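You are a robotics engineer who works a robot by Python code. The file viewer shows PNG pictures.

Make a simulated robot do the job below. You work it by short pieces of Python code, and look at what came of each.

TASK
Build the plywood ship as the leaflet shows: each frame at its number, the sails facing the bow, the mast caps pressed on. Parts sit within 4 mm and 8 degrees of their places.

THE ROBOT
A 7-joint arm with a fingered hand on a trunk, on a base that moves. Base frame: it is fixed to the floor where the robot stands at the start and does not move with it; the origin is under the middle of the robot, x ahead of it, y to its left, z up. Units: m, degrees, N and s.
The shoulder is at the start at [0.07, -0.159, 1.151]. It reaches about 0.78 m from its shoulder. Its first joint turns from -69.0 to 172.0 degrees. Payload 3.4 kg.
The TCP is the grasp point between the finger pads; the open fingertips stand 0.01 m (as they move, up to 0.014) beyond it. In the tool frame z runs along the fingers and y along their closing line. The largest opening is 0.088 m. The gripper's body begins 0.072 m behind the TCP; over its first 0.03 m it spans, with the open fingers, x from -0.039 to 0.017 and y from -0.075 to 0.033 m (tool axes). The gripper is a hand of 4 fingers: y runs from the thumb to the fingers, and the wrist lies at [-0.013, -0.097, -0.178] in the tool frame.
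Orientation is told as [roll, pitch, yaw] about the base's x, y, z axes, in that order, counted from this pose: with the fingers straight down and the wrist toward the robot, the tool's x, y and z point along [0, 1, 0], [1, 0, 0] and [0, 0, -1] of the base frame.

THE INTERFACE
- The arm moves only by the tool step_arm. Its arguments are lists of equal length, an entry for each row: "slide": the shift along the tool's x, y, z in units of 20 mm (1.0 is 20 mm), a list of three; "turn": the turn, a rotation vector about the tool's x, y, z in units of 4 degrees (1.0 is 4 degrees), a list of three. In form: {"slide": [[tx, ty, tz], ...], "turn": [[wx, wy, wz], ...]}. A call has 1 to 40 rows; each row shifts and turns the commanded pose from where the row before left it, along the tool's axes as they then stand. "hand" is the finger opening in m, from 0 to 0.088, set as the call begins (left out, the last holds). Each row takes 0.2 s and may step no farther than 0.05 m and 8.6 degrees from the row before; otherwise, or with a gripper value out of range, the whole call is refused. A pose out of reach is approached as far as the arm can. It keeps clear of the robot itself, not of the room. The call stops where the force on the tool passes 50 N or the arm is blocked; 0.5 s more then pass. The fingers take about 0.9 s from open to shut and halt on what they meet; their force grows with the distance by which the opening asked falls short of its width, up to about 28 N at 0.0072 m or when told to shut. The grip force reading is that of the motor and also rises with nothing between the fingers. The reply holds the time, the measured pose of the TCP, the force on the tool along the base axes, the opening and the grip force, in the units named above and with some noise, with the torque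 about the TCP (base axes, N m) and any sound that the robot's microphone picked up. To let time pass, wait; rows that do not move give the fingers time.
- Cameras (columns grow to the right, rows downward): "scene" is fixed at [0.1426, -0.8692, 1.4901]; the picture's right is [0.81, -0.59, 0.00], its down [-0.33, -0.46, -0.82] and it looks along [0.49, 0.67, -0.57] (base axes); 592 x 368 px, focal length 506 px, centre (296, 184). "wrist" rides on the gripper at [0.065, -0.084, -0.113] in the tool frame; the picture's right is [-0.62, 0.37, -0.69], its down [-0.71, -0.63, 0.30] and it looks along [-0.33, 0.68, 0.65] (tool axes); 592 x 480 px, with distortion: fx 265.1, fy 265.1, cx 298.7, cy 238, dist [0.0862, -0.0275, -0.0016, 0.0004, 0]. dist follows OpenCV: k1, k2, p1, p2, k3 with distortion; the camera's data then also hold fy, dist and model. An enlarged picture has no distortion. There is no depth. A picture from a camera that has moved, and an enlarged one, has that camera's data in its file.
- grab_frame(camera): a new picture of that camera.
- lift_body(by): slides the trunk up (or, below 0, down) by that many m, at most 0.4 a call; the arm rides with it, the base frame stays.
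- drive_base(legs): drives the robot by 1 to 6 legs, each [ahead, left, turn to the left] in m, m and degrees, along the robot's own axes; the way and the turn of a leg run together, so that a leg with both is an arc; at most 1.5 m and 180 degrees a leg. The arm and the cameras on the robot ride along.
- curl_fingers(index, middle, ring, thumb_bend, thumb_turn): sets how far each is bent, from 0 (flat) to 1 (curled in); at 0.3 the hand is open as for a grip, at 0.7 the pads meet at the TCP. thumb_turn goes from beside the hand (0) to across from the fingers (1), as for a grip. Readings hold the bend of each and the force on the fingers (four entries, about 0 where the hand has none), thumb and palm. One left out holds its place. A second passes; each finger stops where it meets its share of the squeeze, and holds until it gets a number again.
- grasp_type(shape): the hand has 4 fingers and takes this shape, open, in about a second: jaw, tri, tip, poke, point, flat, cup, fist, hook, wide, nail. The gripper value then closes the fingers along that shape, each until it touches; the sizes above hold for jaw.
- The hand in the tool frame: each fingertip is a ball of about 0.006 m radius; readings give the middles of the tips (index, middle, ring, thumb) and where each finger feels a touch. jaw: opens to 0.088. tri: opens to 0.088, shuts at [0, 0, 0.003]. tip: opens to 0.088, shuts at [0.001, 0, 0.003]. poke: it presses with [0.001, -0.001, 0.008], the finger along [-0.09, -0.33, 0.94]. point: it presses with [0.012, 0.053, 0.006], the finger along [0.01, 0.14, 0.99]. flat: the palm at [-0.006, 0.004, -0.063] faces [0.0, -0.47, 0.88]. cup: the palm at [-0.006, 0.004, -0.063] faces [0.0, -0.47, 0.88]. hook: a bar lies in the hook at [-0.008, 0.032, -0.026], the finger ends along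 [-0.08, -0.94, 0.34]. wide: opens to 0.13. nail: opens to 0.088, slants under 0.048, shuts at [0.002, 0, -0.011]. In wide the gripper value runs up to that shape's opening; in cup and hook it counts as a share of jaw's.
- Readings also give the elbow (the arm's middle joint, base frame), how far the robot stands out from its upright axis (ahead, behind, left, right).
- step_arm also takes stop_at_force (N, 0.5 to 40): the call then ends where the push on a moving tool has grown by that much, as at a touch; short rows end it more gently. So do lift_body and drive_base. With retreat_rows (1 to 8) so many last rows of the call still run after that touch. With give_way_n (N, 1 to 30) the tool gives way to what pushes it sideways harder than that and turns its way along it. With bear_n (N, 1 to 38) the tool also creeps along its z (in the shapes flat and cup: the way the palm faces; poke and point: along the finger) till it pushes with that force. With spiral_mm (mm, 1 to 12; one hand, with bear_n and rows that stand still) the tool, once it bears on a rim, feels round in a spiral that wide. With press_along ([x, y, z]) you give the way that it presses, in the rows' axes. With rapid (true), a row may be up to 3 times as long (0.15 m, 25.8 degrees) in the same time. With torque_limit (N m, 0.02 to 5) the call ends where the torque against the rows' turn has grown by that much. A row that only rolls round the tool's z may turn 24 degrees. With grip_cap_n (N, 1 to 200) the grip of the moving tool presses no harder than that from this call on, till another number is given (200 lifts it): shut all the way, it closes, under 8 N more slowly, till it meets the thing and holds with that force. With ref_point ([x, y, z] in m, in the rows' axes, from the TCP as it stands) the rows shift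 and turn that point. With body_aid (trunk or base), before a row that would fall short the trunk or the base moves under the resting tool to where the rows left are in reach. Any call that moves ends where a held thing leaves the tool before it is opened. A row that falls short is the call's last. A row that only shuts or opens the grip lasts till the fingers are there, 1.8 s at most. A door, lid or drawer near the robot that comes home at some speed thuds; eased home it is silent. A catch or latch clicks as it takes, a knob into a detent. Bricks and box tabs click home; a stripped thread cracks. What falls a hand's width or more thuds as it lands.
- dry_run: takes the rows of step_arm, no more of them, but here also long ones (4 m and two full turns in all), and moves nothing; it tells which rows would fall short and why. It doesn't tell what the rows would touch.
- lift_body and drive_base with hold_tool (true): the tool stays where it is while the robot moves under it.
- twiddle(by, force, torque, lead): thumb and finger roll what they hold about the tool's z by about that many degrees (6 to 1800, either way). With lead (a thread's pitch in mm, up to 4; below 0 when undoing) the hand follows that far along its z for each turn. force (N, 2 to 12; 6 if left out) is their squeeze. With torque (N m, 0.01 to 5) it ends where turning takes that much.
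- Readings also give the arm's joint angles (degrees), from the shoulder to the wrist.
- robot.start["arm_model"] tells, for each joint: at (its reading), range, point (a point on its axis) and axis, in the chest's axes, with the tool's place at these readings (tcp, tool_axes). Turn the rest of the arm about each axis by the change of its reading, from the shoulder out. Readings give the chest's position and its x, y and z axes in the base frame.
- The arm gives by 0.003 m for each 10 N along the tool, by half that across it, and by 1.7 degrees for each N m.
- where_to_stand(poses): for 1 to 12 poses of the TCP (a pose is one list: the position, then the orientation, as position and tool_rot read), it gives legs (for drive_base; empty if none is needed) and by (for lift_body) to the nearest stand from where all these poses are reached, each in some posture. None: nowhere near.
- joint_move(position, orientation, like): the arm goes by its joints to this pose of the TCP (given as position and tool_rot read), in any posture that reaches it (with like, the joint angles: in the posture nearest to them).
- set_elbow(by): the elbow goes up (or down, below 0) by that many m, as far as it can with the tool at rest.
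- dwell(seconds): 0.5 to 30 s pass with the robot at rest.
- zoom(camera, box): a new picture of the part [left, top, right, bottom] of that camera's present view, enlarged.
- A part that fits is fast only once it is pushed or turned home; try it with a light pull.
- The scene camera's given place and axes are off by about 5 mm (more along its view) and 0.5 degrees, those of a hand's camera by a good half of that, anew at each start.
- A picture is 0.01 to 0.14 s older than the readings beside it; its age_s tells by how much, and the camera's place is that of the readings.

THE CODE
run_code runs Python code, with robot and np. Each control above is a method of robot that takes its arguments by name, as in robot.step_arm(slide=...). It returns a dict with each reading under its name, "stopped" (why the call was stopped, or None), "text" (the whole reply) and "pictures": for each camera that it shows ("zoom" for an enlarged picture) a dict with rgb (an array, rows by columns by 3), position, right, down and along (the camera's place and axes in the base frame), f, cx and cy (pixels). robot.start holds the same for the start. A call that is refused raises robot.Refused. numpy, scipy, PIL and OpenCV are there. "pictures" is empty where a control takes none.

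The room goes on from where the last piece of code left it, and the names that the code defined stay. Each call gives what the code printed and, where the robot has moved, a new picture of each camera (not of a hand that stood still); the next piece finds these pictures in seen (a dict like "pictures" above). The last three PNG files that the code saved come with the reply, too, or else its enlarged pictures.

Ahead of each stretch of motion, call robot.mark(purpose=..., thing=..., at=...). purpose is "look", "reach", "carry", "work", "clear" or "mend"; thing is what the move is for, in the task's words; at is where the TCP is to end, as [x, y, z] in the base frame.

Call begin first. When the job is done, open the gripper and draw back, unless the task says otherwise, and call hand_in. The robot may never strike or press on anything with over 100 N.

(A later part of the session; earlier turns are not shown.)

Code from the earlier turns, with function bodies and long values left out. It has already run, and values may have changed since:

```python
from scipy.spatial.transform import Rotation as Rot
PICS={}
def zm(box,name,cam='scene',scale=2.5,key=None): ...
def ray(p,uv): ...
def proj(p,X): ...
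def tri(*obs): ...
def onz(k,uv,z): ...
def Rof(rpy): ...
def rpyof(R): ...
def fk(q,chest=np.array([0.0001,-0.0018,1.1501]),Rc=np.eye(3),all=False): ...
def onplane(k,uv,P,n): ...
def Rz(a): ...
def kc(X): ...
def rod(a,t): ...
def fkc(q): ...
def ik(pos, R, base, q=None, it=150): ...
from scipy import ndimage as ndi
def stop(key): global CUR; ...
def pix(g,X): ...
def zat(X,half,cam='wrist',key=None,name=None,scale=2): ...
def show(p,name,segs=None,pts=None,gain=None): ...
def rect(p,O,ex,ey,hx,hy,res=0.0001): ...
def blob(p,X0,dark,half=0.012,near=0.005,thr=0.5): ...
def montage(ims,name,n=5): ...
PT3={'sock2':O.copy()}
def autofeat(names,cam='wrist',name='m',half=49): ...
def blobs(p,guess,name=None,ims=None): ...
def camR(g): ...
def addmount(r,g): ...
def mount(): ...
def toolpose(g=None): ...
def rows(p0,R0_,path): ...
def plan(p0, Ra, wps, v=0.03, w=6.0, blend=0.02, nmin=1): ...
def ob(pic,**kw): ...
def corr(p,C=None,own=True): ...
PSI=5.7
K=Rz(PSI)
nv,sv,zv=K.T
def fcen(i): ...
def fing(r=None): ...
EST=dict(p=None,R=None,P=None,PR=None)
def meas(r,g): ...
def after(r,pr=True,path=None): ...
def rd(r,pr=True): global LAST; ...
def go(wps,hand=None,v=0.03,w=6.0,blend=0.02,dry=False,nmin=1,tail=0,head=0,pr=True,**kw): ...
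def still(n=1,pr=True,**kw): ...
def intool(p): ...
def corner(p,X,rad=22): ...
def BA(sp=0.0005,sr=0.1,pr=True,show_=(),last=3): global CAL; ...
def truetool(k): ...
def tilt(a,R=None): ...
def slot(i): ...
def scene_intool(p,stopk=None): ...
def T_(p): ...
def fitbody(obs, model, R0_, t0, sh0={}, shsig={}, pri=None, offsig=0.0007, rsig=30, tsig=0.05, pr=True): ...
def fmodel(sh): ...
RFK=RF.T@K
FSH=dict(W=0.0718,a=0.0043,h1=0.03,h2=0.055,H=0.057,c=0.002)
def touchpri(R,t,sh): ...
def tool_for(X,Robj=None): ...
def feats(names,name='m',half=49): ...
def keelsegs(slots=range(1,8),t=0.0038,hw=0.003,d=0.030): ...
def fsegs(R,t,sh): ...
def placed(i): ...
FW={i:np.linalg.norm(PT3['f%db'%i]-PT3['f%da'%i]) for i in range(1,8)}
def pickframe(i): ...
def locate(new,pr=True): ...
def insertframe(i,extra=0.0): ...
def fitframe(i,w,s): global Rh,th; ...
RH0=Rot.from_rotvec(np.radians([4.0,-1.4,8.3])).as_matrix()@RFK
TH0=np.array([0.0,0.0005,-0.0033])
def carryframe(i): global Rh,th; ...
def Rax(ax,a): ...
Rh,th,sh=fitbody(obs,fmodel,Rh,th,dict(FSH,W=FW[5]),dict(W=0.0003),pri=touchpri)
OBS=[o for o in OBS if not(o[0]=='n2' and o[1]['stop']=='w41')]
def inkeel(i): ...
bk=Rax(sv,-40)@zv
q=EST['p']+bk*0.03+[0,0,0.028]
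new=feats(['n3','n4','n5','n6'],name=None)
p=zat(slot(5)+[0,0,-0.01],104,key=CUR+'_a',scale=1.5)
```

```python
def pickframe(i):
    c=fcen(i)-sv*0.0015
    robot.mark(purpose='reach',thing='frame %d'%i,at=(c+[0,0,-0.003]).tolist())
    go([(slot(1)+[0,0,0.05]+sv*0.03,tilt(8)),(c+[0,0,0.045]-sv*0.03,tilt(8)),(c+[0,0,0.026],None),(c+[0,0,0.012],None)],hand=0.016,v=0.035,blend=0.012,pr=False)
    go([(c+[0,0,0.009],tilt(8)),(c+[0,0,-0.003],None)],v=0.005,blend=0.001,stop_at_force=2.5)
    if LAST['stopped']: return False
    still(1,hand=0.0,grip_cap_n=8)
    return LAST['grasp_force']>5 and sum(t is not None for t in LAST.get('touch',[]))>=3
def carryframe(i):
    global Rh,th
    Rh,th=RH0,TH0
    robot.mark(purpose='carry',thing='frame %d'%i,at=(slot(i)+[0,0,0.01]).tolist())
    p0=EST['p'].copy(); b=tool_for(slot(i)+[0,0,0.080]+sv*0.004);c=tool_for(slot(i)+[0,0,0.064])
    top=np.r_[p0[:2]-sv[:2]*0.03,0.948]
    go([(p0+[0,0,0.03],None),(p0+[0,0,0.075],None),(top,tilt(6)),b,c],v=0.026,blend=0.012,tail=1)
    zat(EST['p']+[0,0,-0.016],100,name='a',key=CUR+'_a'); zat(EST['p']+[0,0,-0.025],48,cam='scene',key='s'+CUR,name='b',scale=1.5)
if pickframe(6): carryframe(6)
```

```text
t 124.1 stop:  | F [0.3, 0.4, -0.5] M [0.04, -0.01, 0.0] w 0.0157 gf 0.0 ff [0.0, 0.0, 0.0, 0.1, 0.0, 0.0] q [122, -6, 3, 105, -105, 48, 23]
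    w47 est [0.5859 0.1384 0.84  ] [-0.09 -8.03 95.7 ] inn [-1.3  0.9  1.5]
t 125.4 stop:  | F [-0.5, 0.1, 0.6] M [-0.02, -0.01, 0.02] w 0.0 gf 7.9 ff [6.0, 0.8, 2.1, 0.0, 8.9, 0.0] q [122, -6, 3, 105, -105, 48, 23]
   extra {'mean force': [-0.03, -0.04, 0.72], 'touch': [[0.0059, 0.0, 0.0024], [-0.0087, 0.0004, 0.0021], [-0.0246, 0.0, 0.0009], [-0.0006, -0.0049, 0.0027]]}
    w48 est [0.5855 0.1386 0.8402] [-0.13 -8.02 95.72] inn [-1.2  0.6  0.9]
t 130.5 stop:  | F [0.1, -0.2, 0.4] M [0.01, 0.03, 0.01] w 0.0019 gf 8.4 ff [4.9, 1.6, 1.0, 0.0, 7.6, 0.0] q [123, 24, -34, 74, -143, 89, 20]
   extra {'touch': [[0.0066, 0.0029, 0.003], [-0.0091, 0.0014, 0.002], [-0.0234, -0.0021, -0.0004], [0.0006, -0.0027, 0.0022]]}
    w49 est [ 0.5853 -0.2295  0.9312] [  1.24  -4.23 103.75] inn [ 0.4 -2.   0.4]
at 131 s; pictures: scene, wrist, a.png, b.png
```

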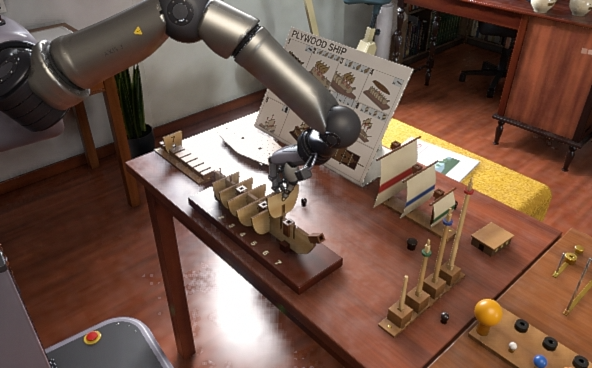

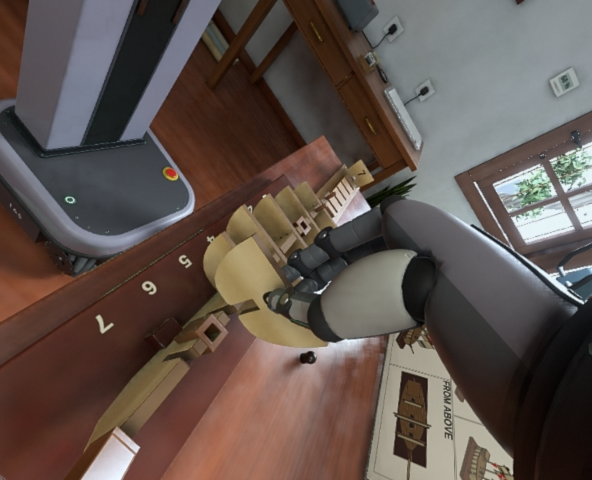

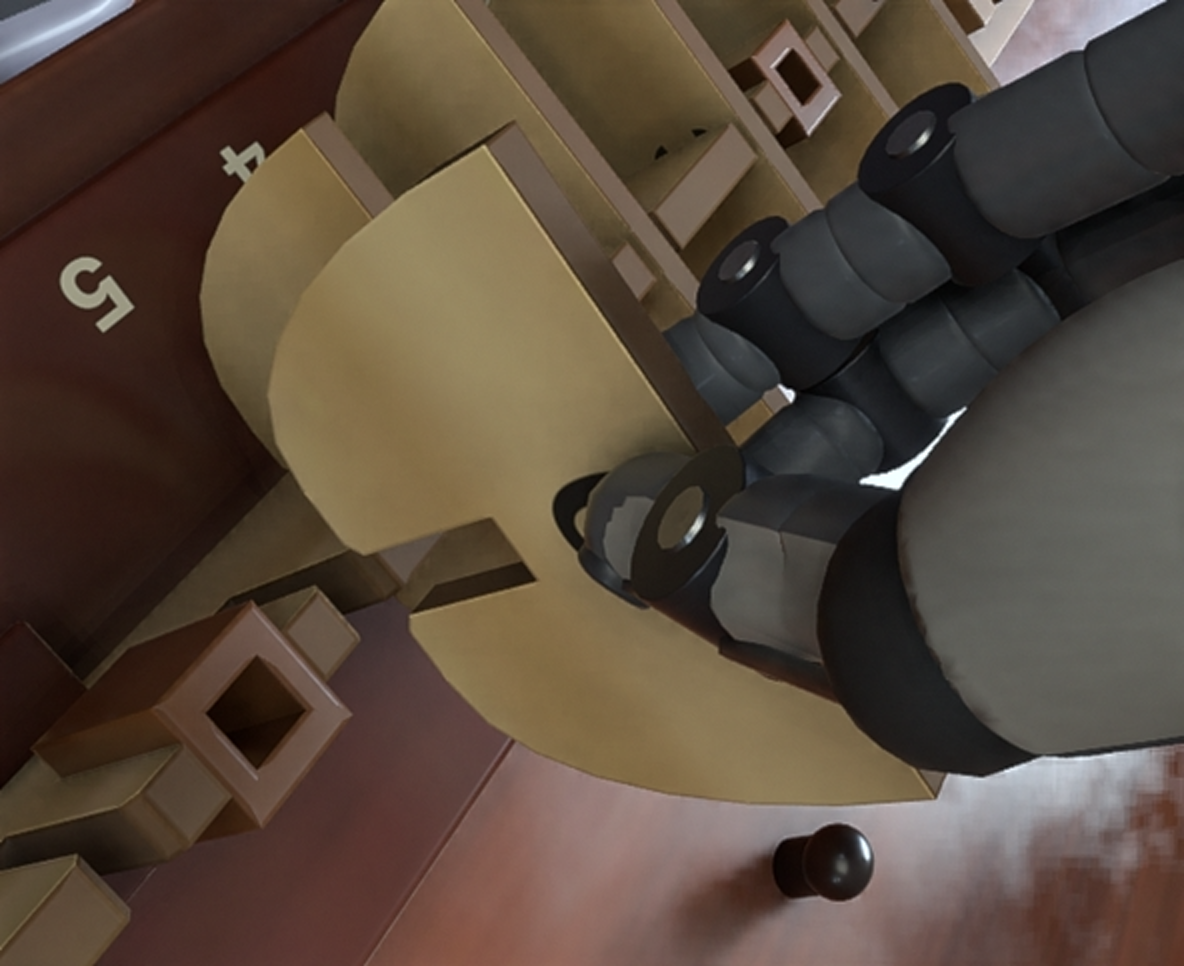

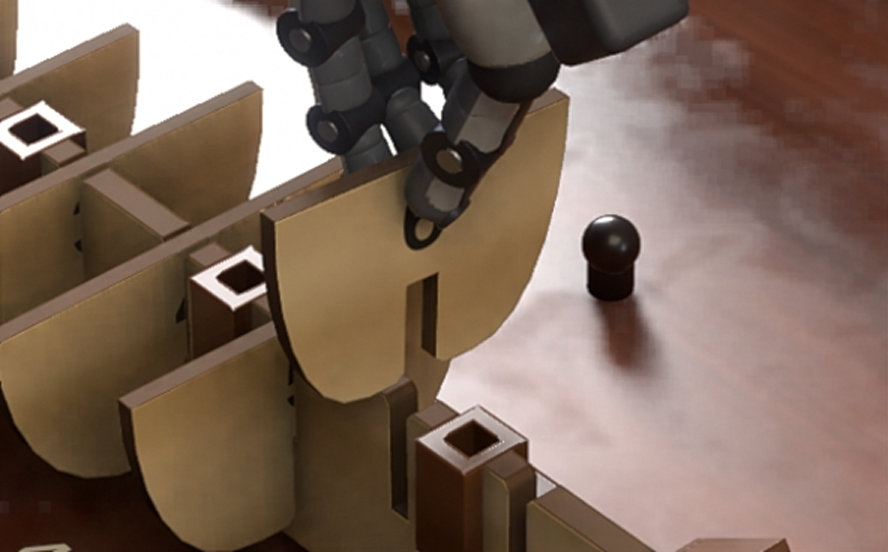

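```python
def insertframe(i,fe):
    h=(EST['R']@th+EST['p']-slot(i))[2]; hend=-th[2]+0.0098+0.0025
    go([tool_for(slot(i)+[0,0,max(h-0.002,0.0575)]),tool_for(slot(i)+[0,0,0.054]),tool_for(slot(i)+[0,0,0.032])],v=0.005,w=1.5,blend=0.001,stop_at_force=3)
    st=LAST['stopped']; locate(feats(fe,name=None)); e,b=inkeel(i)
    if not st:
        go([tool_for(slot(i)+[0,0,0.029]),tool_for(slot(i)+[0,0,hend])],v=0.004,w=1.5,blend=0.001,stop_at_force=3)
        locate(feats(fe,name=None)); e,b=inkeel(i)
    if e[2]>19: 
        p=zat(slot(i)+[0,0,0.0],100,key=CUR+'_a'); show(corr(p),'a',segs=fsegs(EST['R']@Rh,EST['R']@th+EST['p'],dict(FSH,W=FW[i]))); return False
    robot.mark(purpose='clear',thing='frame %d'%i,at=(EST['p']+[0,0,0.035]).tolist())
    go([(EST['p']+[0,0,0.002],None),(EST['p']+[0,0,0.035],None)],hand=0.013,head=2,v=0.012)
    p=zat(slot(i)+[0,0,-0.01],110,key=CUR+'_a',scale=1.5)
    locate(feats(fe,name=None))
    show(corr(p),'a',segs=placed(i)[:2]); return True
new=feats(['n5','n6','n7','sock3'],name=None); locate(new); OBS+=new
ob(CUR+'_a',cap1=(839,862))
zat(slot(7)-sv*0.06,80,key=CUR+'_bow')
if fitframe(6,dict(TL=(485,146),TLb=(514,122),TR=(935,798),SL=(492,518),SR=(538,581),CR=(411,614),BR=(410,632),CL=(365,556),BL=(347,550),CRb=(434,585)),dict(TL=(274,222),TR=(569,96),SL=(407,285),SR=(438,272),CR=(438,357),BR=(445,361),CL=(406,372))): insertframe(6,['n6','n7','sock3'])
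```

```text
n5 [-0.2  0.5]; n6 [-0.2  0.5]; n7 [-0.2  0.5]; sock3 [-0.1  0.3]; 
locate d [-0.2  -0.29  0.27] rot [-0.03  0.01 -0.  ] res [0.2 0.1 0.5 0.2]
fit t [-1.26  0.54 -2.33] sd [0.2  0.24 0.34] drot [ 4.43  0.99 10.4 ] sd [0.23 0.22 0.27] off [-0.2 -0.  -0.1] {'W': np.float64(77.53), 'h2': np.float64(52.4), 'H': np.float64(54.28)} rms 0.72 max 2.2
frame in keel coords [ 1.1  -1.11 63.51] [-0.53  2.59 -2.21]
max px 3.9
t 133.2 stop:  | F [-0.2, -0.2, -0.5] M [-0.02, 0.0, 0.0] w 0.0022 gf 8.5 ff [4.9, 1.8, 1.1, 0.0, 7.7, 0.0] q [120, 25, -32, 74, -142, 85, 14]
   extra {'touch': [[0.0059, 0.0029, 0.0026], [-0.0087, -0.0002, 0.0022], [-0.022, -0.0016, 0.0004], [-0.0001, -0.0034, 0.0019]]}
    w50 est [ 0.584  -0.2286  0.9001] [ -1.4   -4.26 106.15] inn [-0.2  1.1  0.9]
n6 [-1.1  0.4]; n7 [-1.2  0.3]; sock3 [-0.9 -0.2]; 
locate d [0.38 0.76 0.7 ] rot [-0.08 -0.09  0.06] res [0.8 0.7 1.6]
frame top [ 0.43  0.94 32.88] bottom [  0.52   0.81 -21.12] rot [-0.14 -0.1   0.06]
t 135.3 stop: stopped in row 7: the force on the tool changed by as much as was asked; the commanded pos | F [0.6, -0.6, 1.2] M [0.04, 0.06, -0.01] w 0.0026 gf 7.5 ff [5.0, 3.3, 1.3, 0.0, 8.1, 0.0] q [117, 26, -31, 72, -141, 85, 14]
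   extra {'touch': [[0.006, 0.0032, 0.0031], [-0.0082, 0.0, 0.0028], [-0.0224, -0.0016, 0.0004], [-0.0015, -0.0031, 0.0021]]}
    w51 est [ 0.5842 -0.2288  0.8849] [ -1.42  -4.26 106.15] inn [0.5 0.2 0. ]
n6 [-0.9  0.7]; n7 [-0.9  0.6]; sock3 [-0.6  0.4]; 
locate d [ 0.93 -0.05  0.03] rot [-0.08 -0.11  0.06] res [0.9 0.7 1.2]
frame top [ 1.01 -0.12 17.03] bottom [  1.14  -0.25 -36.97] rot [-0.14 -0.14  0.06]
t 137.9 stop:  | F [0.4, -0.1, 0.3] M [0.01, 0.02, 0.02] w 0.0133 gf 0.0 ff [0.0, 0.0, 0.1, 0.1, 0.0, 0.0] q [122, 24, -34, 74, -142, 88, 15]
    w52 est [ 0.585  -0.229   0.9199] [ -1.45  -4.11 106.2 ] inn [-0.5 -0.8 -0.1]
n6 [-0.6  0.5]; n7 [-0.6  0.6]; sock3 [-0.6  0.3]; 
locate d [-0.3  -0.8  -0.17] rot [-0.06 -0.02  0.03] res [0.2 0.4 0.4]
at 138 s; pictures: scene, wrist, a.png
```

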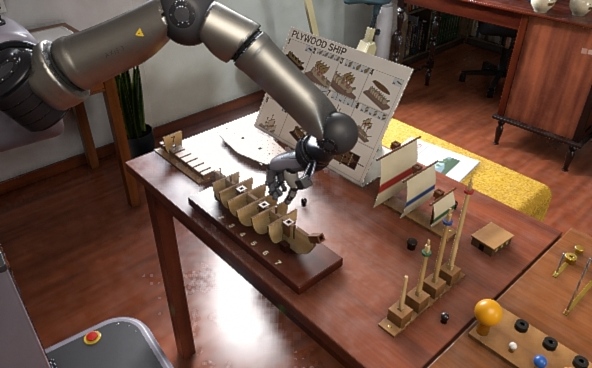

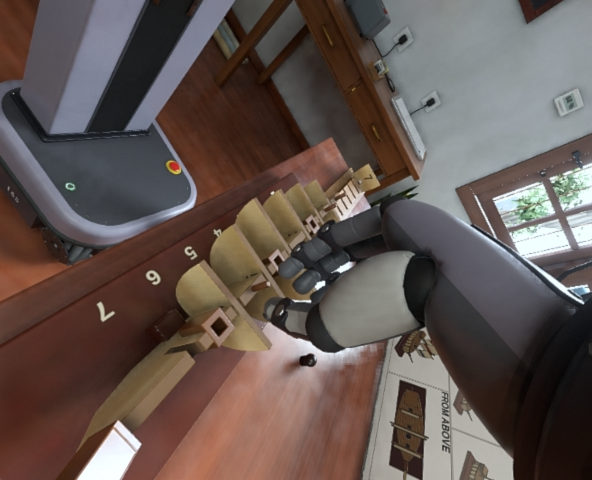

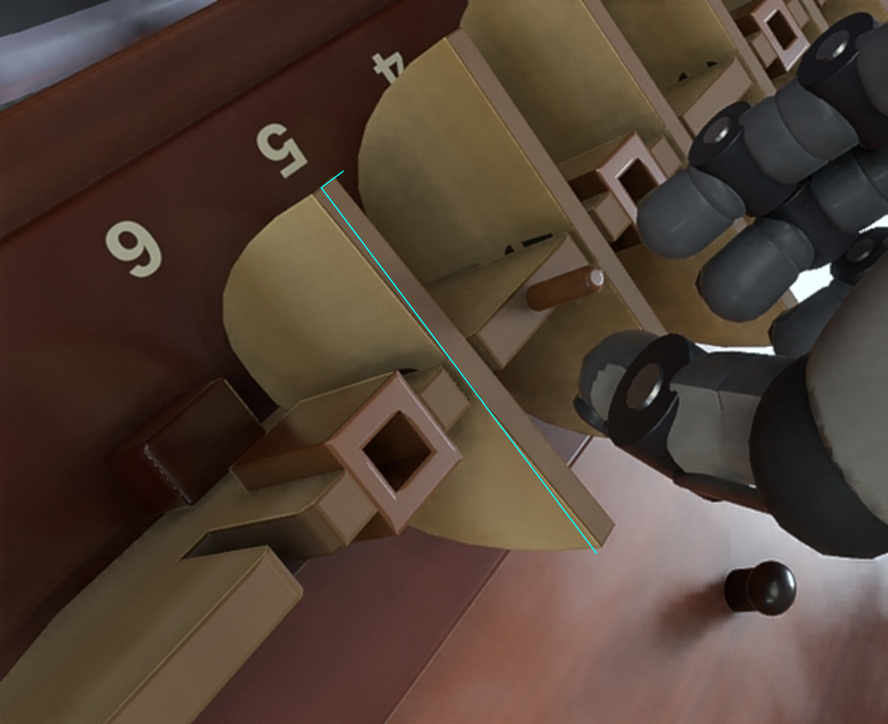

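```python
_fc=fcen
def fcen(i): return _fc(i)-(nv*0.003 if i==7 else 0)
RH0=Rot.from_rotvec(np.radians([4.2,-0.3,9.0])).as_matrix()@RFK; TH0=np.array([-0.0035,0.0002,-0.003])
if pickframe(7): carryframe(7)
```

```text
t 143.4 stop:  | F [-0.1, 0.3, 0.8] M [-0.02, -0.02, -0.02] w 0.0161 gf 0.0 ff [0.0, 0.0, 0.0, 0.0, 0.0, 0.0] q [119, -10, 21, 100, -104, 32, 32]
    w54 est [0.5692 0.2543 0.84  ] [ 0.05 -8.11 95.67] inn [-2.4 -3.3  0.6]
t 145.3 stop:  | F [-0.6, 1.8, -0.8] M [0.01, -0.01, 0.05] w 0.003 gf 8.0 ff [3.7, 1.8, 2.0, 0.1, 6.0, 0.0] q [119, -10, 21, 100, -104, 32, 32]
   extra {'mean force': [0.01, 0.88, 0.11], 'touch': [[0.0046, 0.001, 0.0032], [-0.0089, 0.001, 0.0036], [-0.0237, 0.0008, 0.0011], [-0.0001, -0.0044, 0.0021]]}
    w55 est [0.5696 0.2552 0.8403] [ 0.04 -8.14 95.71] inn [0.8 1.8 0.5]
t 151.9 stop:  | F [0.2, -1.2, -0.5] M [0.05, 0.0, 0.01] w 0.0016 gf 7.7 ff [4.2, 1.5, 0.8, 0.0, 7.0, 0.1] q [120, 28, -35, 64, -144, 94, 18]
   extra {'touch': [[0.0055, 0.0014, 0.0032], [-0.0092, 0.0012, 0.0026], [-0.0221, -0.0016, 0.0001], [0.0002, -0.0037, 0.0014]]}
    w56 est [ 0.5853 -0.2661  0.9312] [ -0.03  -4.09 104.59] inn [-0.3  1.1 -0.1]
at 152 s; pictures: scene, wrist, a.png, b.png
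```

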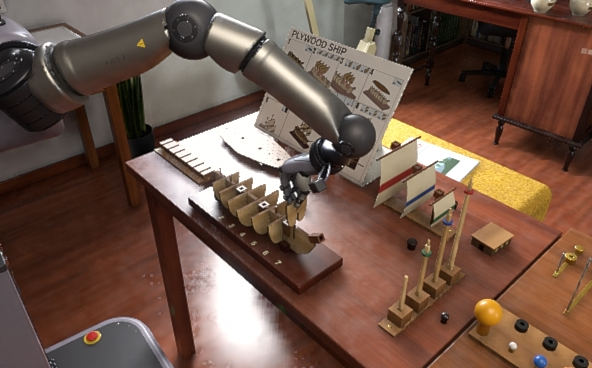

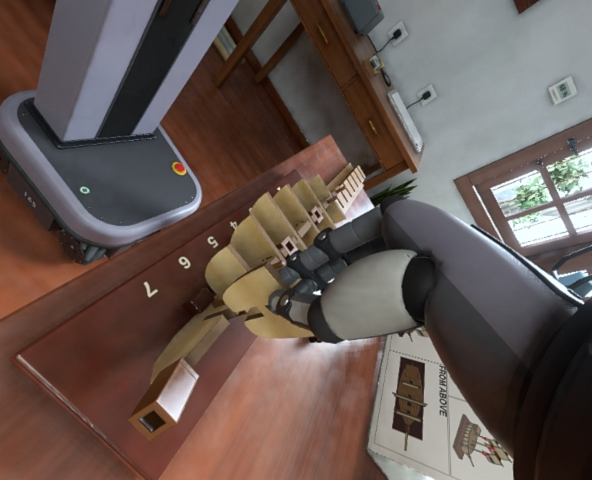

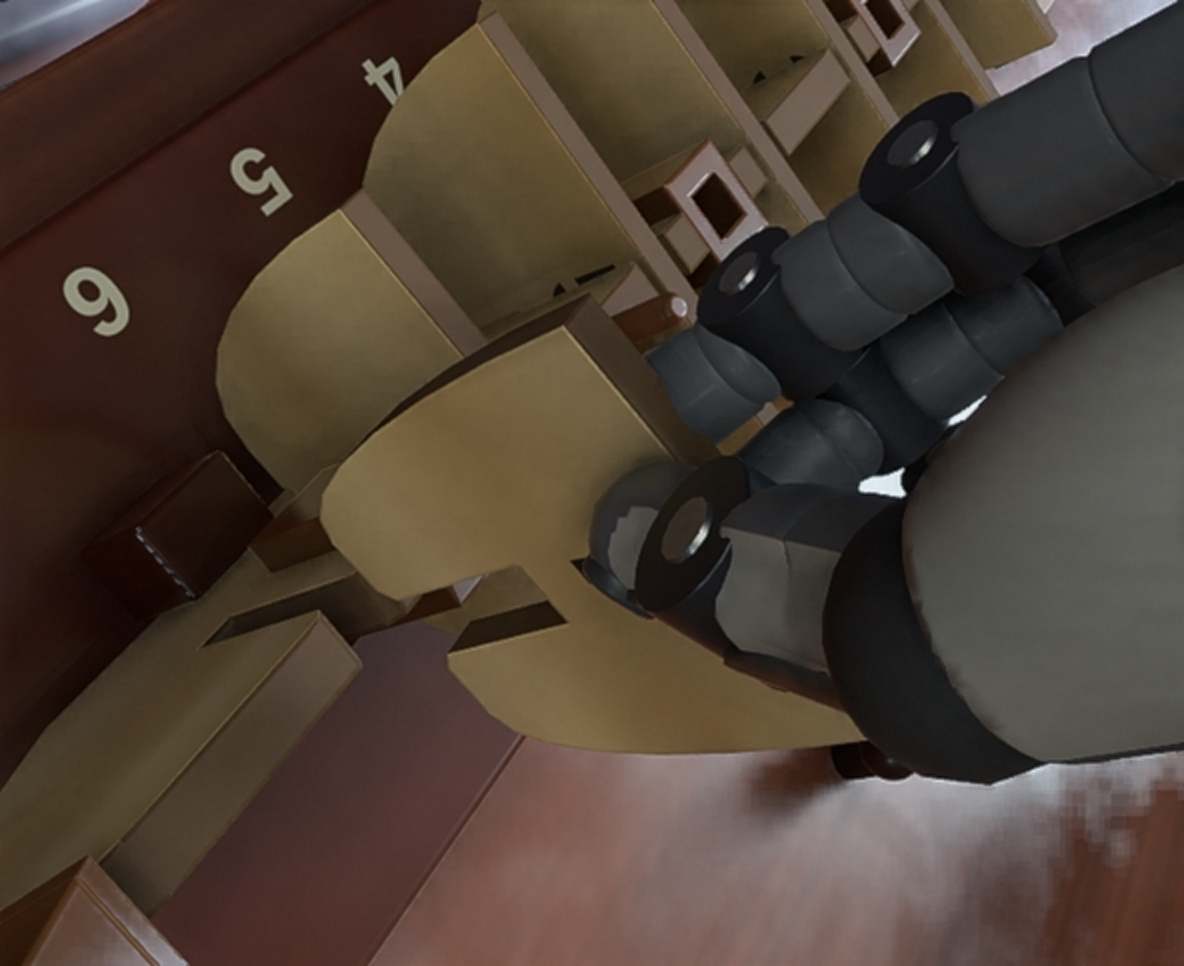

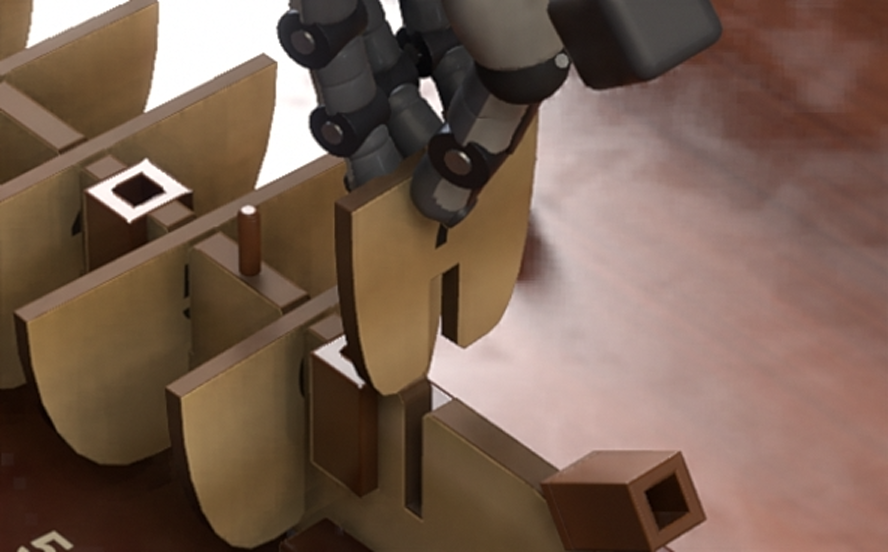

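```python
new=feats(['n5','n6','n7','sock2'],name=None); locate(new); OBS+=new
ob(CUR+'_a',peg3t=(678,306))
BOW=np.array([0.597,-0.335,0.883])
zat(BOW+[0,0.01,-0.003],60,key='w56_bow',name='b'); 
if fitframe(7,dict(TL=(565,327),TLb=(590,295),SL=(521,565),SR=(568,623),CR=(449,654),BR=(449,671),CL=(398,599),BL=(380,594),CRb=(471,622)),dict(TL=(352,211),SL=(430,277),SR=(459,264),CR=(457,344),BR=(465,348),CL=(428,359))): insertframe(7,['n5','n6','n7'])
```

```text
n5 [-0.4  0.5]; n6 [-0.4  0.5]; n7 [-0.4  0.4]; sock2 [-0.1  0.9]; 
locate d [ 0.24  0.21 -0.09] rot [ 0.01 -0.02  0.01] res [0.3 0.2 0.2 0.4]
fit t [-5.68 -1.26 -1.21] sd [0.27 0.32 0.52] drot [ 2.56 -0.78  6.03] sd [0.35 0.23 0.6 ] off [-0.   0.2 -0.1] {'W': np.float64(53.33), 'h2': np.float64(52.35), 'H': np.float64(54.54)} rms 0.99 max 2.5
frame in keel coords [ 2.51 -0.14 61.96] [ 1.58 -0.5   2.84]
max px 3.6
t 154.4 stop:  | F [0.2, 0.3, -0.1] M [0.01, 0.03, 0.03] w 0.0027 gf 8.5 ff [4.7, 1.4, 1.1, 0.0, 7.6, 0.0] q [116, 28, -34, 65, -141, 89, 18]
   extra {'touch': [[0.0061, 0.0024, 0.0035], [-0.0085, 0.0011, 0.003], [-0.0232, 0.0006, 0.0016], [-0.0009, -0.0042, 0.0015]]}
    w57 est [ 0.5831 -0.2657  0.901 ] [  0.63  -2.61 101.84] inn [ 0.4  0.1 -1.1]
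n5 [-0.4  0.5]; n6 [-0.5  0.7]; n7 [-0.5  0.9]; 
locate d [ 0.42 -0.98 -0.22] rot [-0.02 -0.02  0.05] res [0.7 0.  0.9]
frame top [ 0.39 -0.99 31.58] bottom [  0.42  -1.   -22.42] rot [-0.01 -0.03  0.17]
t 156.8 stop:  | F [1.2, -0.4, 0.0] M [0.01, -0.01, 0.0] w 0.0027 gf 8.2 ff [4.5, 1.3, 1.1, 0.0, 7.8, 0.0] q [114, 30, -32, 65, -142, 87, 18]
   extra {'touch': [[0.0055, 0.0021, 0.0024], [-0.0092, -0.0009, 0.0027], [-0.0232, 0.0001, 0.0003], [0.0011, -0.0038, 0.0023]]}
    w58 est [ 0.583  -0.2657  0.8828] [  0.63  -2.63 101.68] inn [-0.2  0.2  0.2]
n5 [-1.  -0.1]; n6 [-1.1 -0. ]; n7 [-1.1  0. ]; 
locate d [0.29 0.15 0.31] rot [ 0.02 -0.   -0.01] res [0.3 0.1 0.1]
frame top [ 0.28  0.15 13.85] bottom [  0.29   0.2  -40.15] rot [ 0.05 -0.01 -0.04]
t 159.3 stop:  | F [0.3, 0.4, 0.5] M [0.01, 0.01, -0.03] w 0.0129 gf 0.1 ff [0.0, 0.0, 0.0, 0.0, 0.0, 0.0] q [119, 28, -35, 67, -142, 90, 19]
    w59 est [ 0.583  -0.2654  0.9177] [  0.63  -2.66 101.65] inn [-1.4  0.7 -2. ]
n5 [-0.8  0.4]; n6 [-0.8  0.4]; n7 [-0.9  0.3]; 
locate d [-0.41 -0.1  -0.44] rot [-0.03  0.01  0.01] res [0.4 0.3 0.4]
at 159 s; pictures: scene, wrist, b.png, a.png
```

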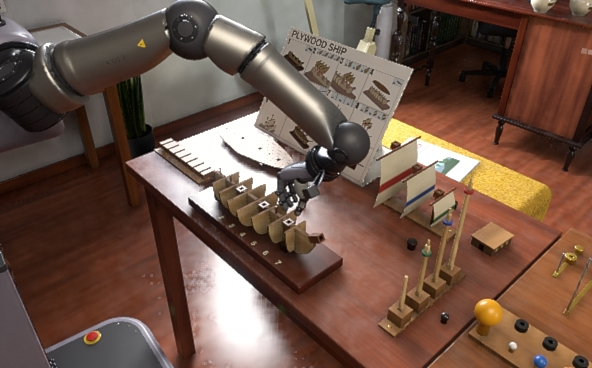

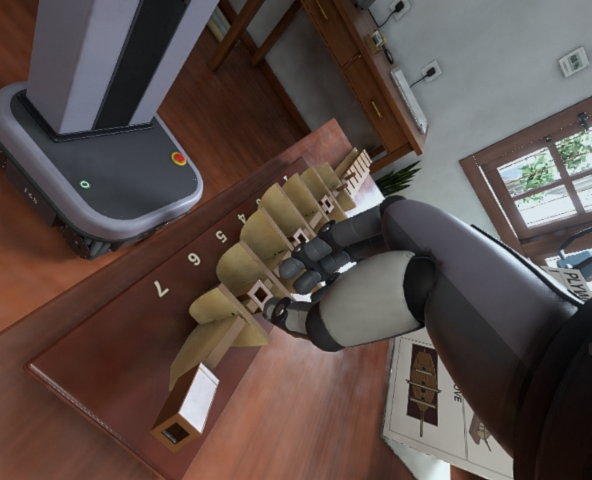

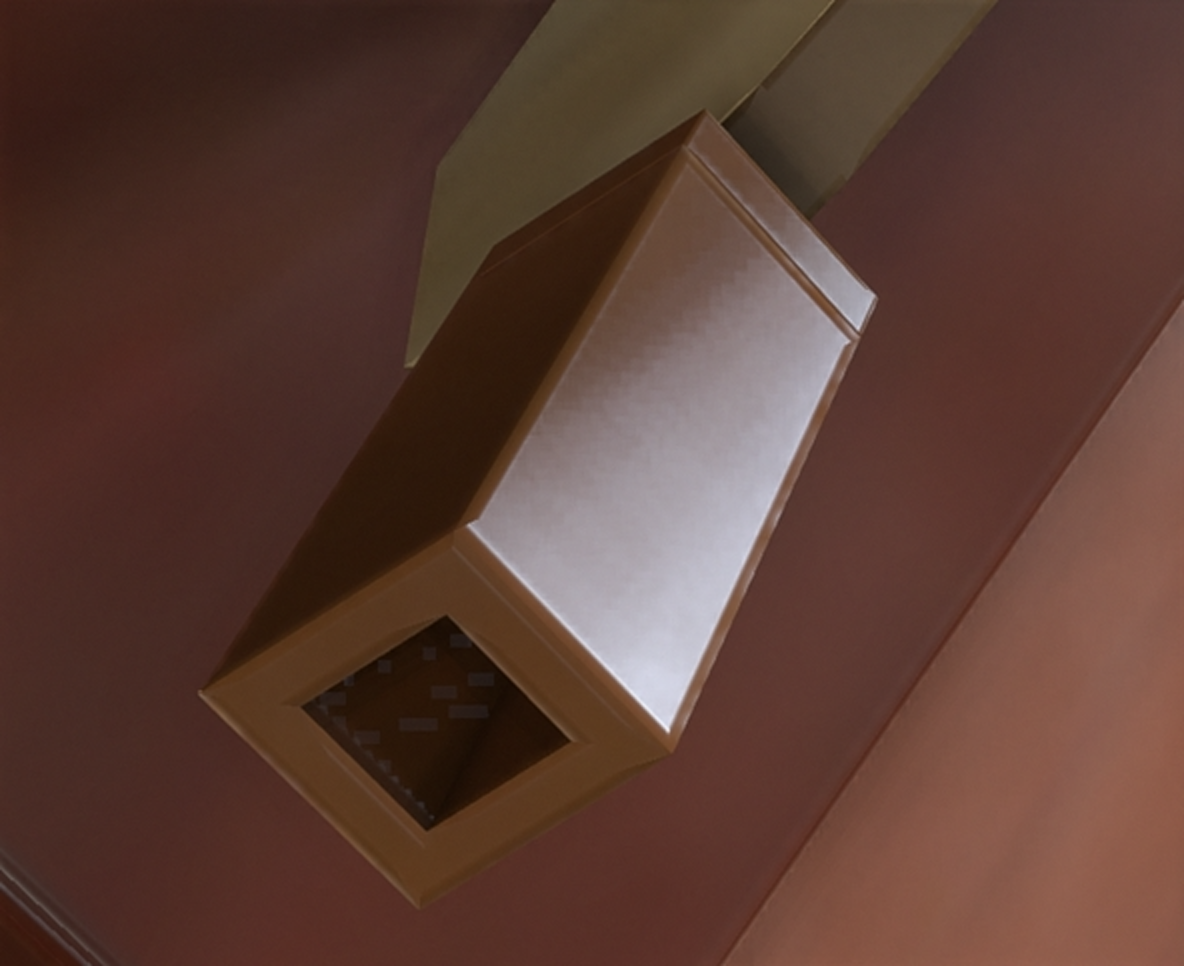

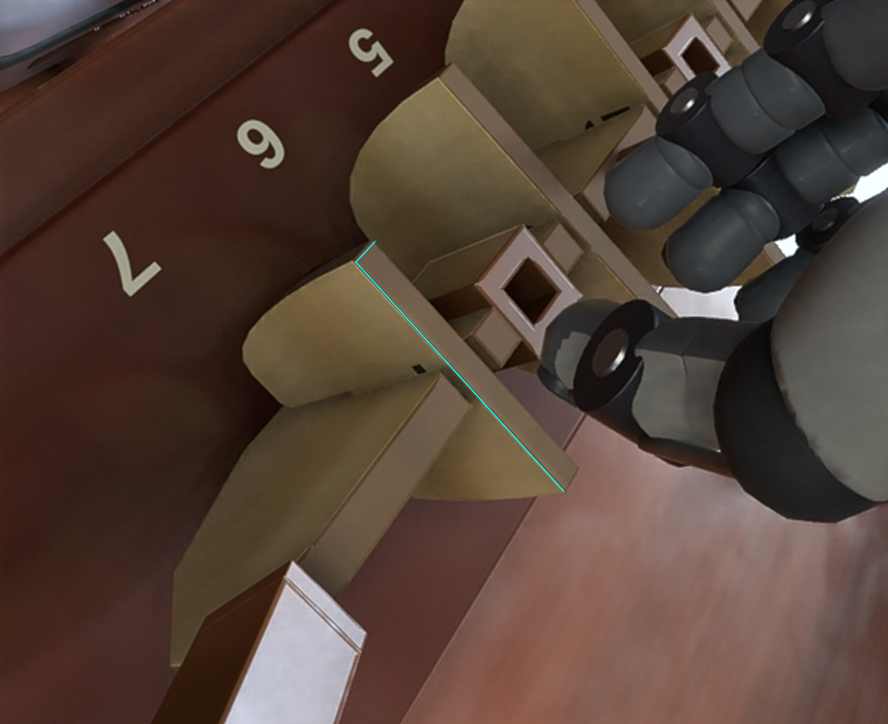

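```python
zat(BOW+[0,0.01,-0.003],60,key='w59_bow'); zat(BOW,25,cam='scene',key='s59_bow',name='b',scale=1.5)
BA(sp=0.0009,show_=['dh1','dh2','cap1','capstan','sock2'],last=1)
q=corr(PICS['s0_deck']);zd=PT3['dh1'][2]
H_=[onz(q,uv,zd) for uv in [(252,200),(371,272),(496,346),(756,504),(893,588),(1036,673)]]
d=H_[0]-H_[5]; print(np.degrees(np.arctan2(-d[0],d[1])),np.linalg.norm(d))
for X in H_: print(X,(K.T@(X-H_[3])*1000).round(1))
for uv in [(85,216),(315,127),(147,305),(435,575),(935,360),(1212,823),(1280,787),(1237,657),(980,781)]: print(uv,(K.T@(onz(q,uv,zd)-H_[3])*1000).round(1))
print('thick',onplane(q,(1212,838),onz(q,(1212,823),zd),sv)[2]-zd)
for n in ['peg1t','peg2t','sock1','peg3t','sock3']: print(n,(K.T@(PT3[n]-PT3['sock2'])*1000).round(1))
zat([0.757,0.125,0.80],52,cam='scene',key='s59_deck',name='a')
```

```text
scene [-2.65  4.48 -2.48  0.11  0.51  0.07] mount [-1.06 -1.64  1.39  0.23 -0.05 -0.08] sd [0.37 0.36 0.51 0.06 0.06 0.07] touch [0.3 1.1]
w56 [ 0.18  0.13 -0.4  -0.07 -0.01 -0.03] tcp [ 0.5855 -0.2658  0.9312]
rms 0.38 []
dh1 [0.7433 0.2723 0.8012] [ 8.15 15.01  8.95]
dh2 [0.747  0.2347 0.8012] [ 8.22 14.19  8.94]
cap1 [ 0.7161 -0.1276  0.7937] [0.83 0.73 0.87]
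capstan [ 0.8067 -0.3778  0.7985] [1.41 0.85 1.17]
sock2 [ 0.5795 -0.1715  0.8703] [0.42 0.45 0.54]
5.595026630185696 0.22813585494458957
[0.7435 0.2726 0.8012] [  0.3 151.9   0. ]
[0.7471 0.235  0.8012] [  0.1 114.1   0. ]
[0.7511 0.1973 0.8012] [ 0.4 76.2  0. ]
[0.7583 0.1214 0.8012] [0. 0. 0.]
[0.7617 0.0833 0.8012] [ -0.4 -38.3   0. ]
[0.7657 0.0455 0.8012] [ -0.2 -76.3   0. ]
(85, 216) [-26.9 167.7   0. ]
(315, 127) [ 26.7 167.9  -0. ]
(147, 305) [-38.2 131.5   0. ]
(435, 575) [-57.   18.4   0. ]
(935, 360) [56.9 18.5  0. ]
(1212, 823) [  -9.2 -131.7    0. ]
(1280, 787) [   6.6 -131.     0. ]
(1237, 657) [ 28.9 -95.4   0. ]
(980, 781) [-29.5 -96.1   0. ]
thick -0.0029615507722368095
peg1t [  0.5 152.6  15.5]
peg2t [  0.3 114.5  15.6]
sock1 [ 0.1 76.1  0. ]
peg3t [ -0.1 -37.6  15.6]
sock3 [ -0.2 -76.    0. ]
at 159 s; pictures: b.png, a.png
```

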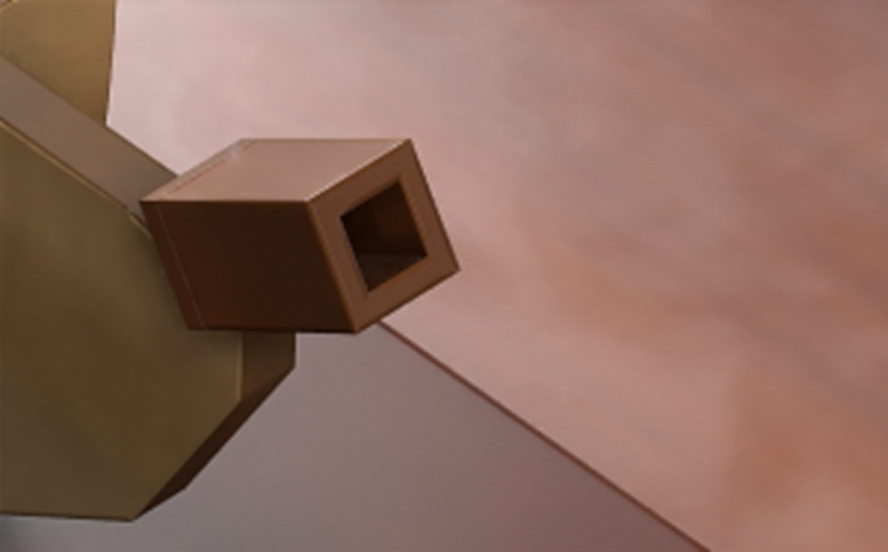

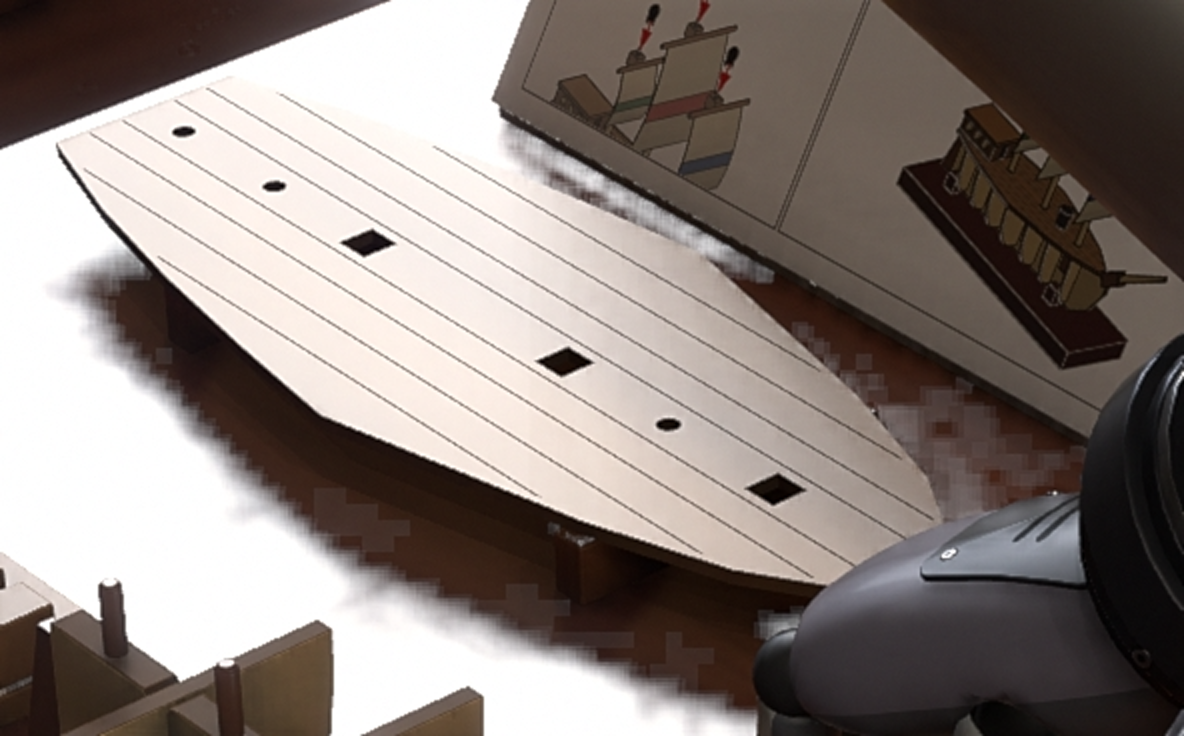

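```python
DK=H_[3].copy()
RD=Rof([0,0,PSI]); G=DK+sv*0.021
wps=[([0.66,-0.06,0.94],Rof([0,0,55])),(G+[0,0,0.045],RD)]
go(wps+[(G+[0,0,-0.015],None),(G+[0,0,0.10],None),(PT3['sock2']+sv*0.021+[0,0,0.04],None),(PT3['sock2']+sv*0.021+[0,0,-0.012],None)],dry=True)
robot.mark(purpose='reach',thing='deck',at=(G+[0,0,-0.012]).tolist())
r=after(robot.grasp_type(shape='wide'),path=[(EST['p'],EST['R'])]); fing()
```

```text
38 every row is in reach

t 160.2 stop:  | F [0.4, -0.4, 0.0] M [-0.01, 0.05, -0.01] w 0.126 gf 0.0 ff [0.0, 0.1, 0.0, 0.0, 0.0, 0.0] q [119, 28, -35, 67, -142, 90, 18]
    w60 est [ 0.5825 -0.2654  0.9171] [  0.63  -2.66 101.64] inn [-0.9  0.6 -0.8]
   tips [[0.0049, 0.0666, -0.0087], [-0.0106, 0.0693, -0.009], [-0.0233, 0.0674, -0.0108], [-0.0001, -0.0708, -0.0099]] ff [0.0, 0.1, 0.0, 0.0, 0.0, 0.0] {}
at 160 s; pictures: scene, wrist
```

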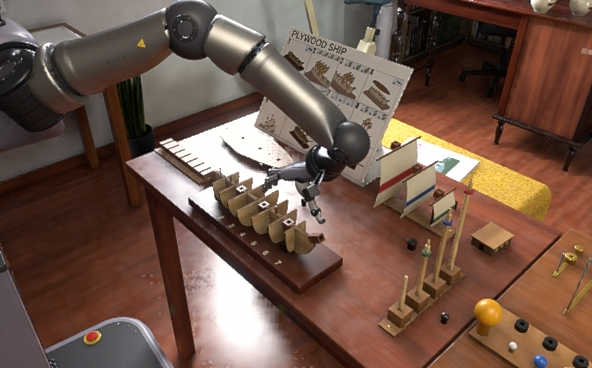

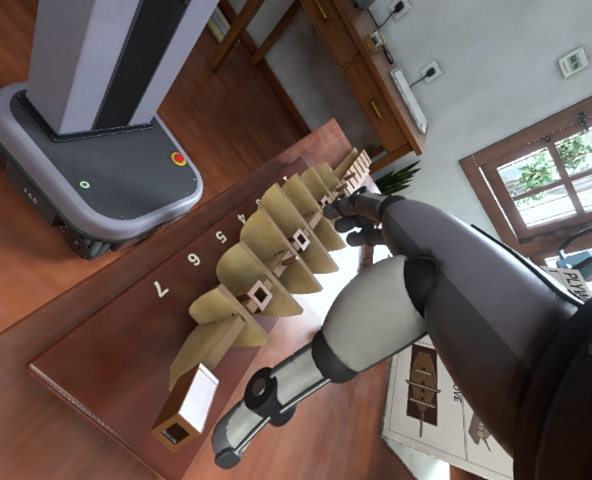

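```python
G=DK+sv*0.021+nv*0.0015
go([([0.66,-0.06,0.93],Rof([0,0,55])),(G+[-0.01,-0.02,0.05],RD),(G+[0,0,0.02],RD)],v=0.035,w=7,blend=0.015,tail=1); fing()
p=zat(DK+sv*0.115,90,key=CUR+'_a',name='a',scale=1.5)
p=zat(DK-sv*0.06,90,key=CUR+'_b',name='b',scale=1.5)
zat(G+[0,0,0.015],60,cam='scene',key='s'+CUR,name='c',scale=1.5)
```

```text
t 165.3 stop:  | F [-0.3, -0.8, -0.7] M [0.0, 0.02, 0.02] w 0.1294 gf 0.1 ff [0.0, 0.0, 0.0, 0.0, 0.1, 0.0] q [100, 14, 46, 84, -123, -39, 92]
    w61 est [0.7578 0.1428 0.8224] [ 0.2  -0.09  5.77] inn [0.3 0.6 2.3]
   tips [[0.0048, 0.0705, -0.0122], [-0.0086, 0.0709, -0.0106], [-0.0226, 0.0706, -0.0137], [0.0003, -0.0716, -0.0132]] ff [0.0, 0.0, 0.0, 0.0, 0.1, 0.0] {}
at 165 s; pictures: scene, wrist, a.png, b.png, c.png
```

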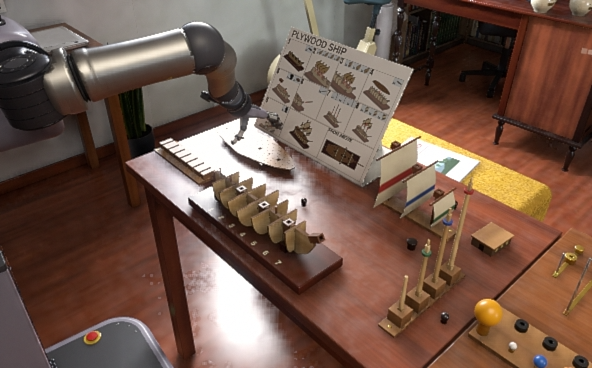

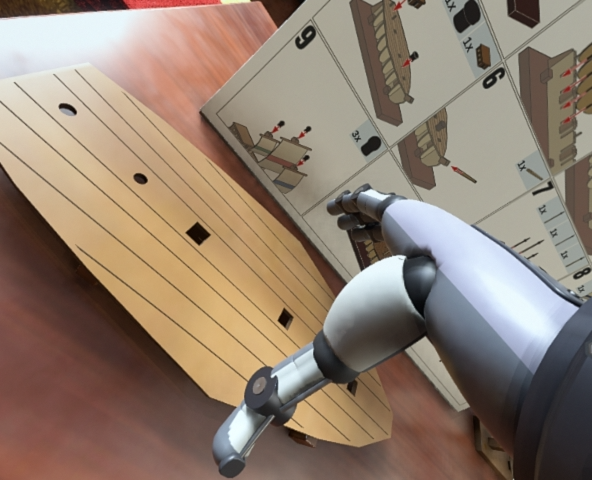

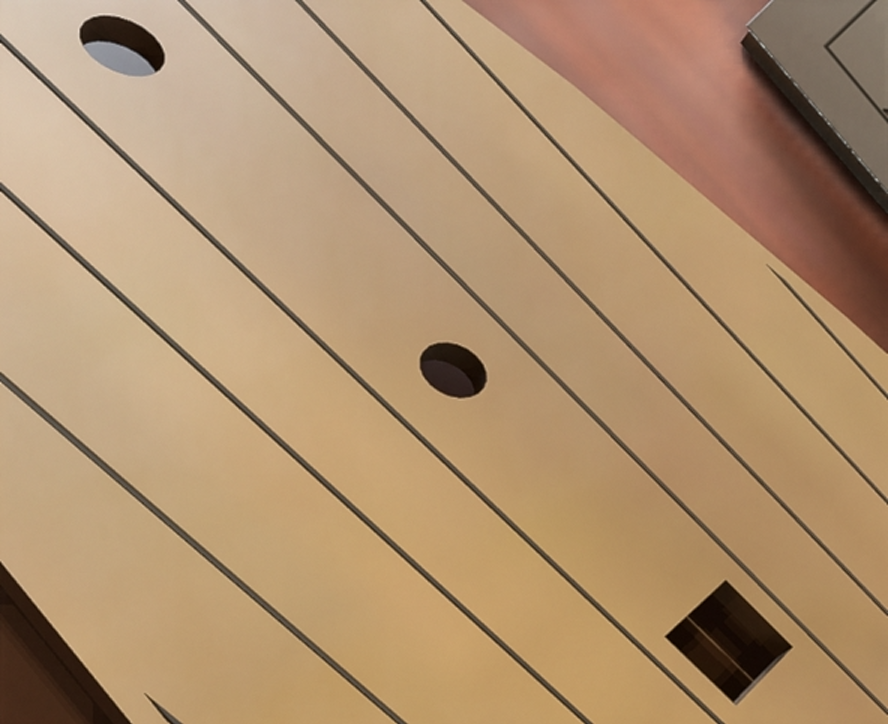

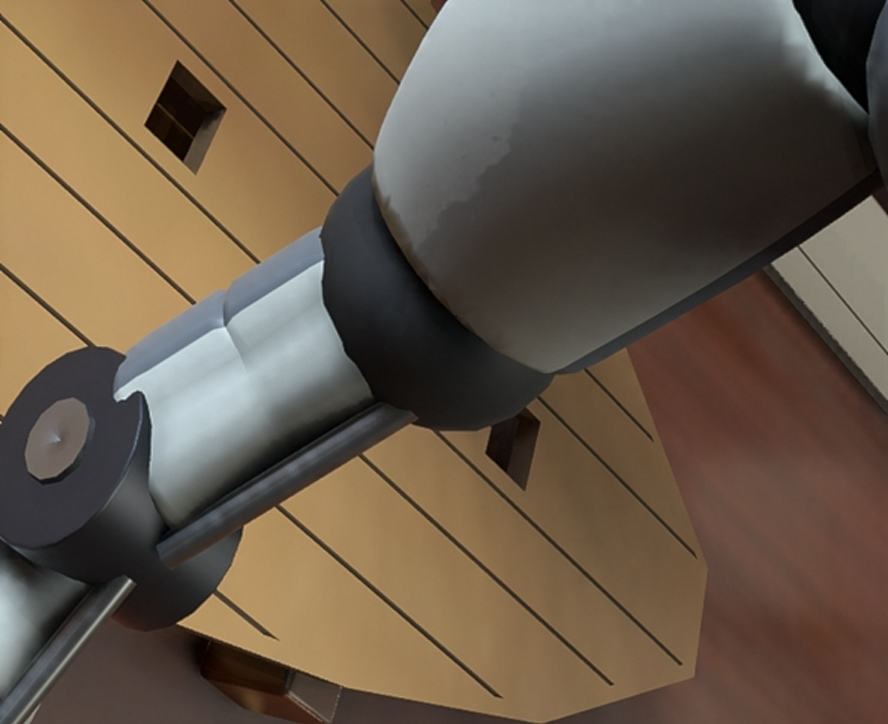

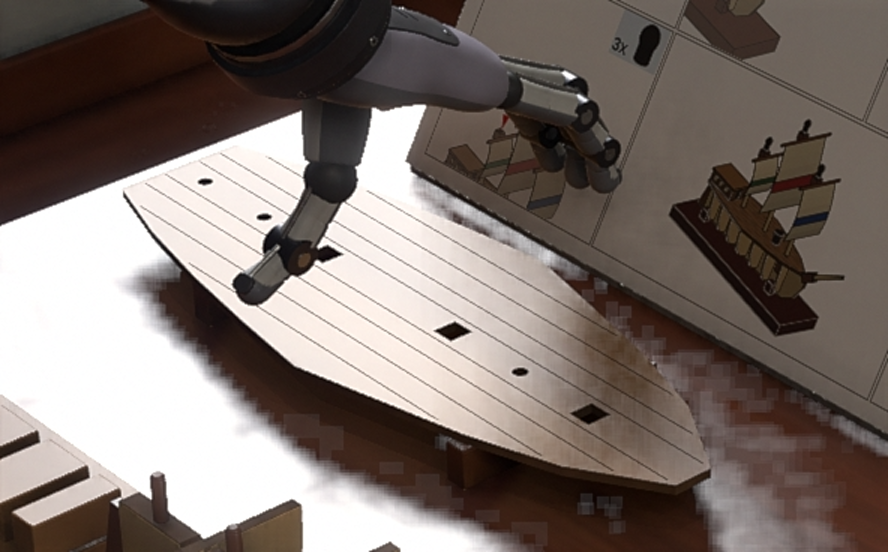

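```python
def qc(c):
    c=np.array(c,float); a,b,cc,d=c; A=np.array([cc-a,b-d]).T; t=np.linalg.solve(A,b-a); return a+(cc-a)*t[0]
ob('w61_a',dh1=(122,46),dh2=(453,370),ds1=qc([(725,580),(792,646),(738,704),(665,636)]))
ob('w61_b',ds2=qc([(178,61),(227,109),(196,175),(145,124)]))
ob('s0_deck',ds1=qc([(458,346),(498,328),(534,346),(494,365)]),ds2=qc([(718,504),(759,485),(795,504),(753,525)]),dh3=(893,588),ds3=qc([(995,673),(1039,652),(1077,673),(1033,695)]))
BA(sp=0.0009,show_=['dh1','dh2','ds1','ds2'],last=1)
EST['p'],EST['R']=truetool(CUR)
q=corr(PICS['w61_a']);zd=PT3['ds1'][2]
im,X=rect(q,PT3['dh2'],nv,sv,0.006,0.006,0.00005);g=im.mean(2);m=ndi.binary_fill_holes(g<(g.min()+np.median(g))/2+10);L,n=ndi.label(m);m=L==L[120,120];print('hole dia',2*np.sqrt(m.sum()/np.pi)*0.05)
print('square',[ (K.T@(onz(q,u,zd)-PT3['ds1'])*1000).round(1) for u in [(725,580),(792,646),(738,704),(665,636)]])
print('thick',onplane(q,(452,361),onz(q,(470,348),zd),nv)[2]-zd)
for n in ['dh1','dh2','ds1','dh3','ds3']: print(n,(K.T@(PT3[n]-PT3['ds2'])*1000).round(2))
print('hand',K.T@(EST['p']-PT3['ds2'])*1000)
```

```text
scene [-2.98  4.75 -3.1   0.13  0.54  0.08] mount [-1.13 -1.54  1.18  0.22 -0.03 -0.07] sd [0.37 0.35 0.47 0.06 0.06 0.07] touch [0.4 1.2]
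w61 [-0.91 -0.69 -0.17  0.02  0.02  0.03] tcp [0.7572 0.1433 0.8231]
rms 0.38 []
dh1 [0.7444 0.2735 0.8006] [0.72 1.1  0.79]
dh2 [0.748  0.2357 0.8006] [0.69 0.96 0.78]
ds1 [0.7518 0.1978 0.8007] [0.67 0.86 0.78]
ds2 [0.7592 0.1222 0.8006] [0.64 0.81 0.76]
hole dia 6.064972419343625
square [array([5. , 5.2, 0. ]), array([ 5. , -5.1,  0. ]), array([-5. , -5.2,  0. ]), array([-5.2,  5.2,  0. ])]
thick -0.004124694712499766
dh1 [  0.33 151.99  -0.  ]
dh2 [  0.21 113.98   0.01]
ds1 [ 0.23 75.93  0.02]
dh3 [ -0.4  -38.42   0.01]
ds3 [ -0.2  -76.43   0.01]
hand [ 0.1612 21.1341 22.4797]
at 165 s; pictures: none, as the robot has not moved
```

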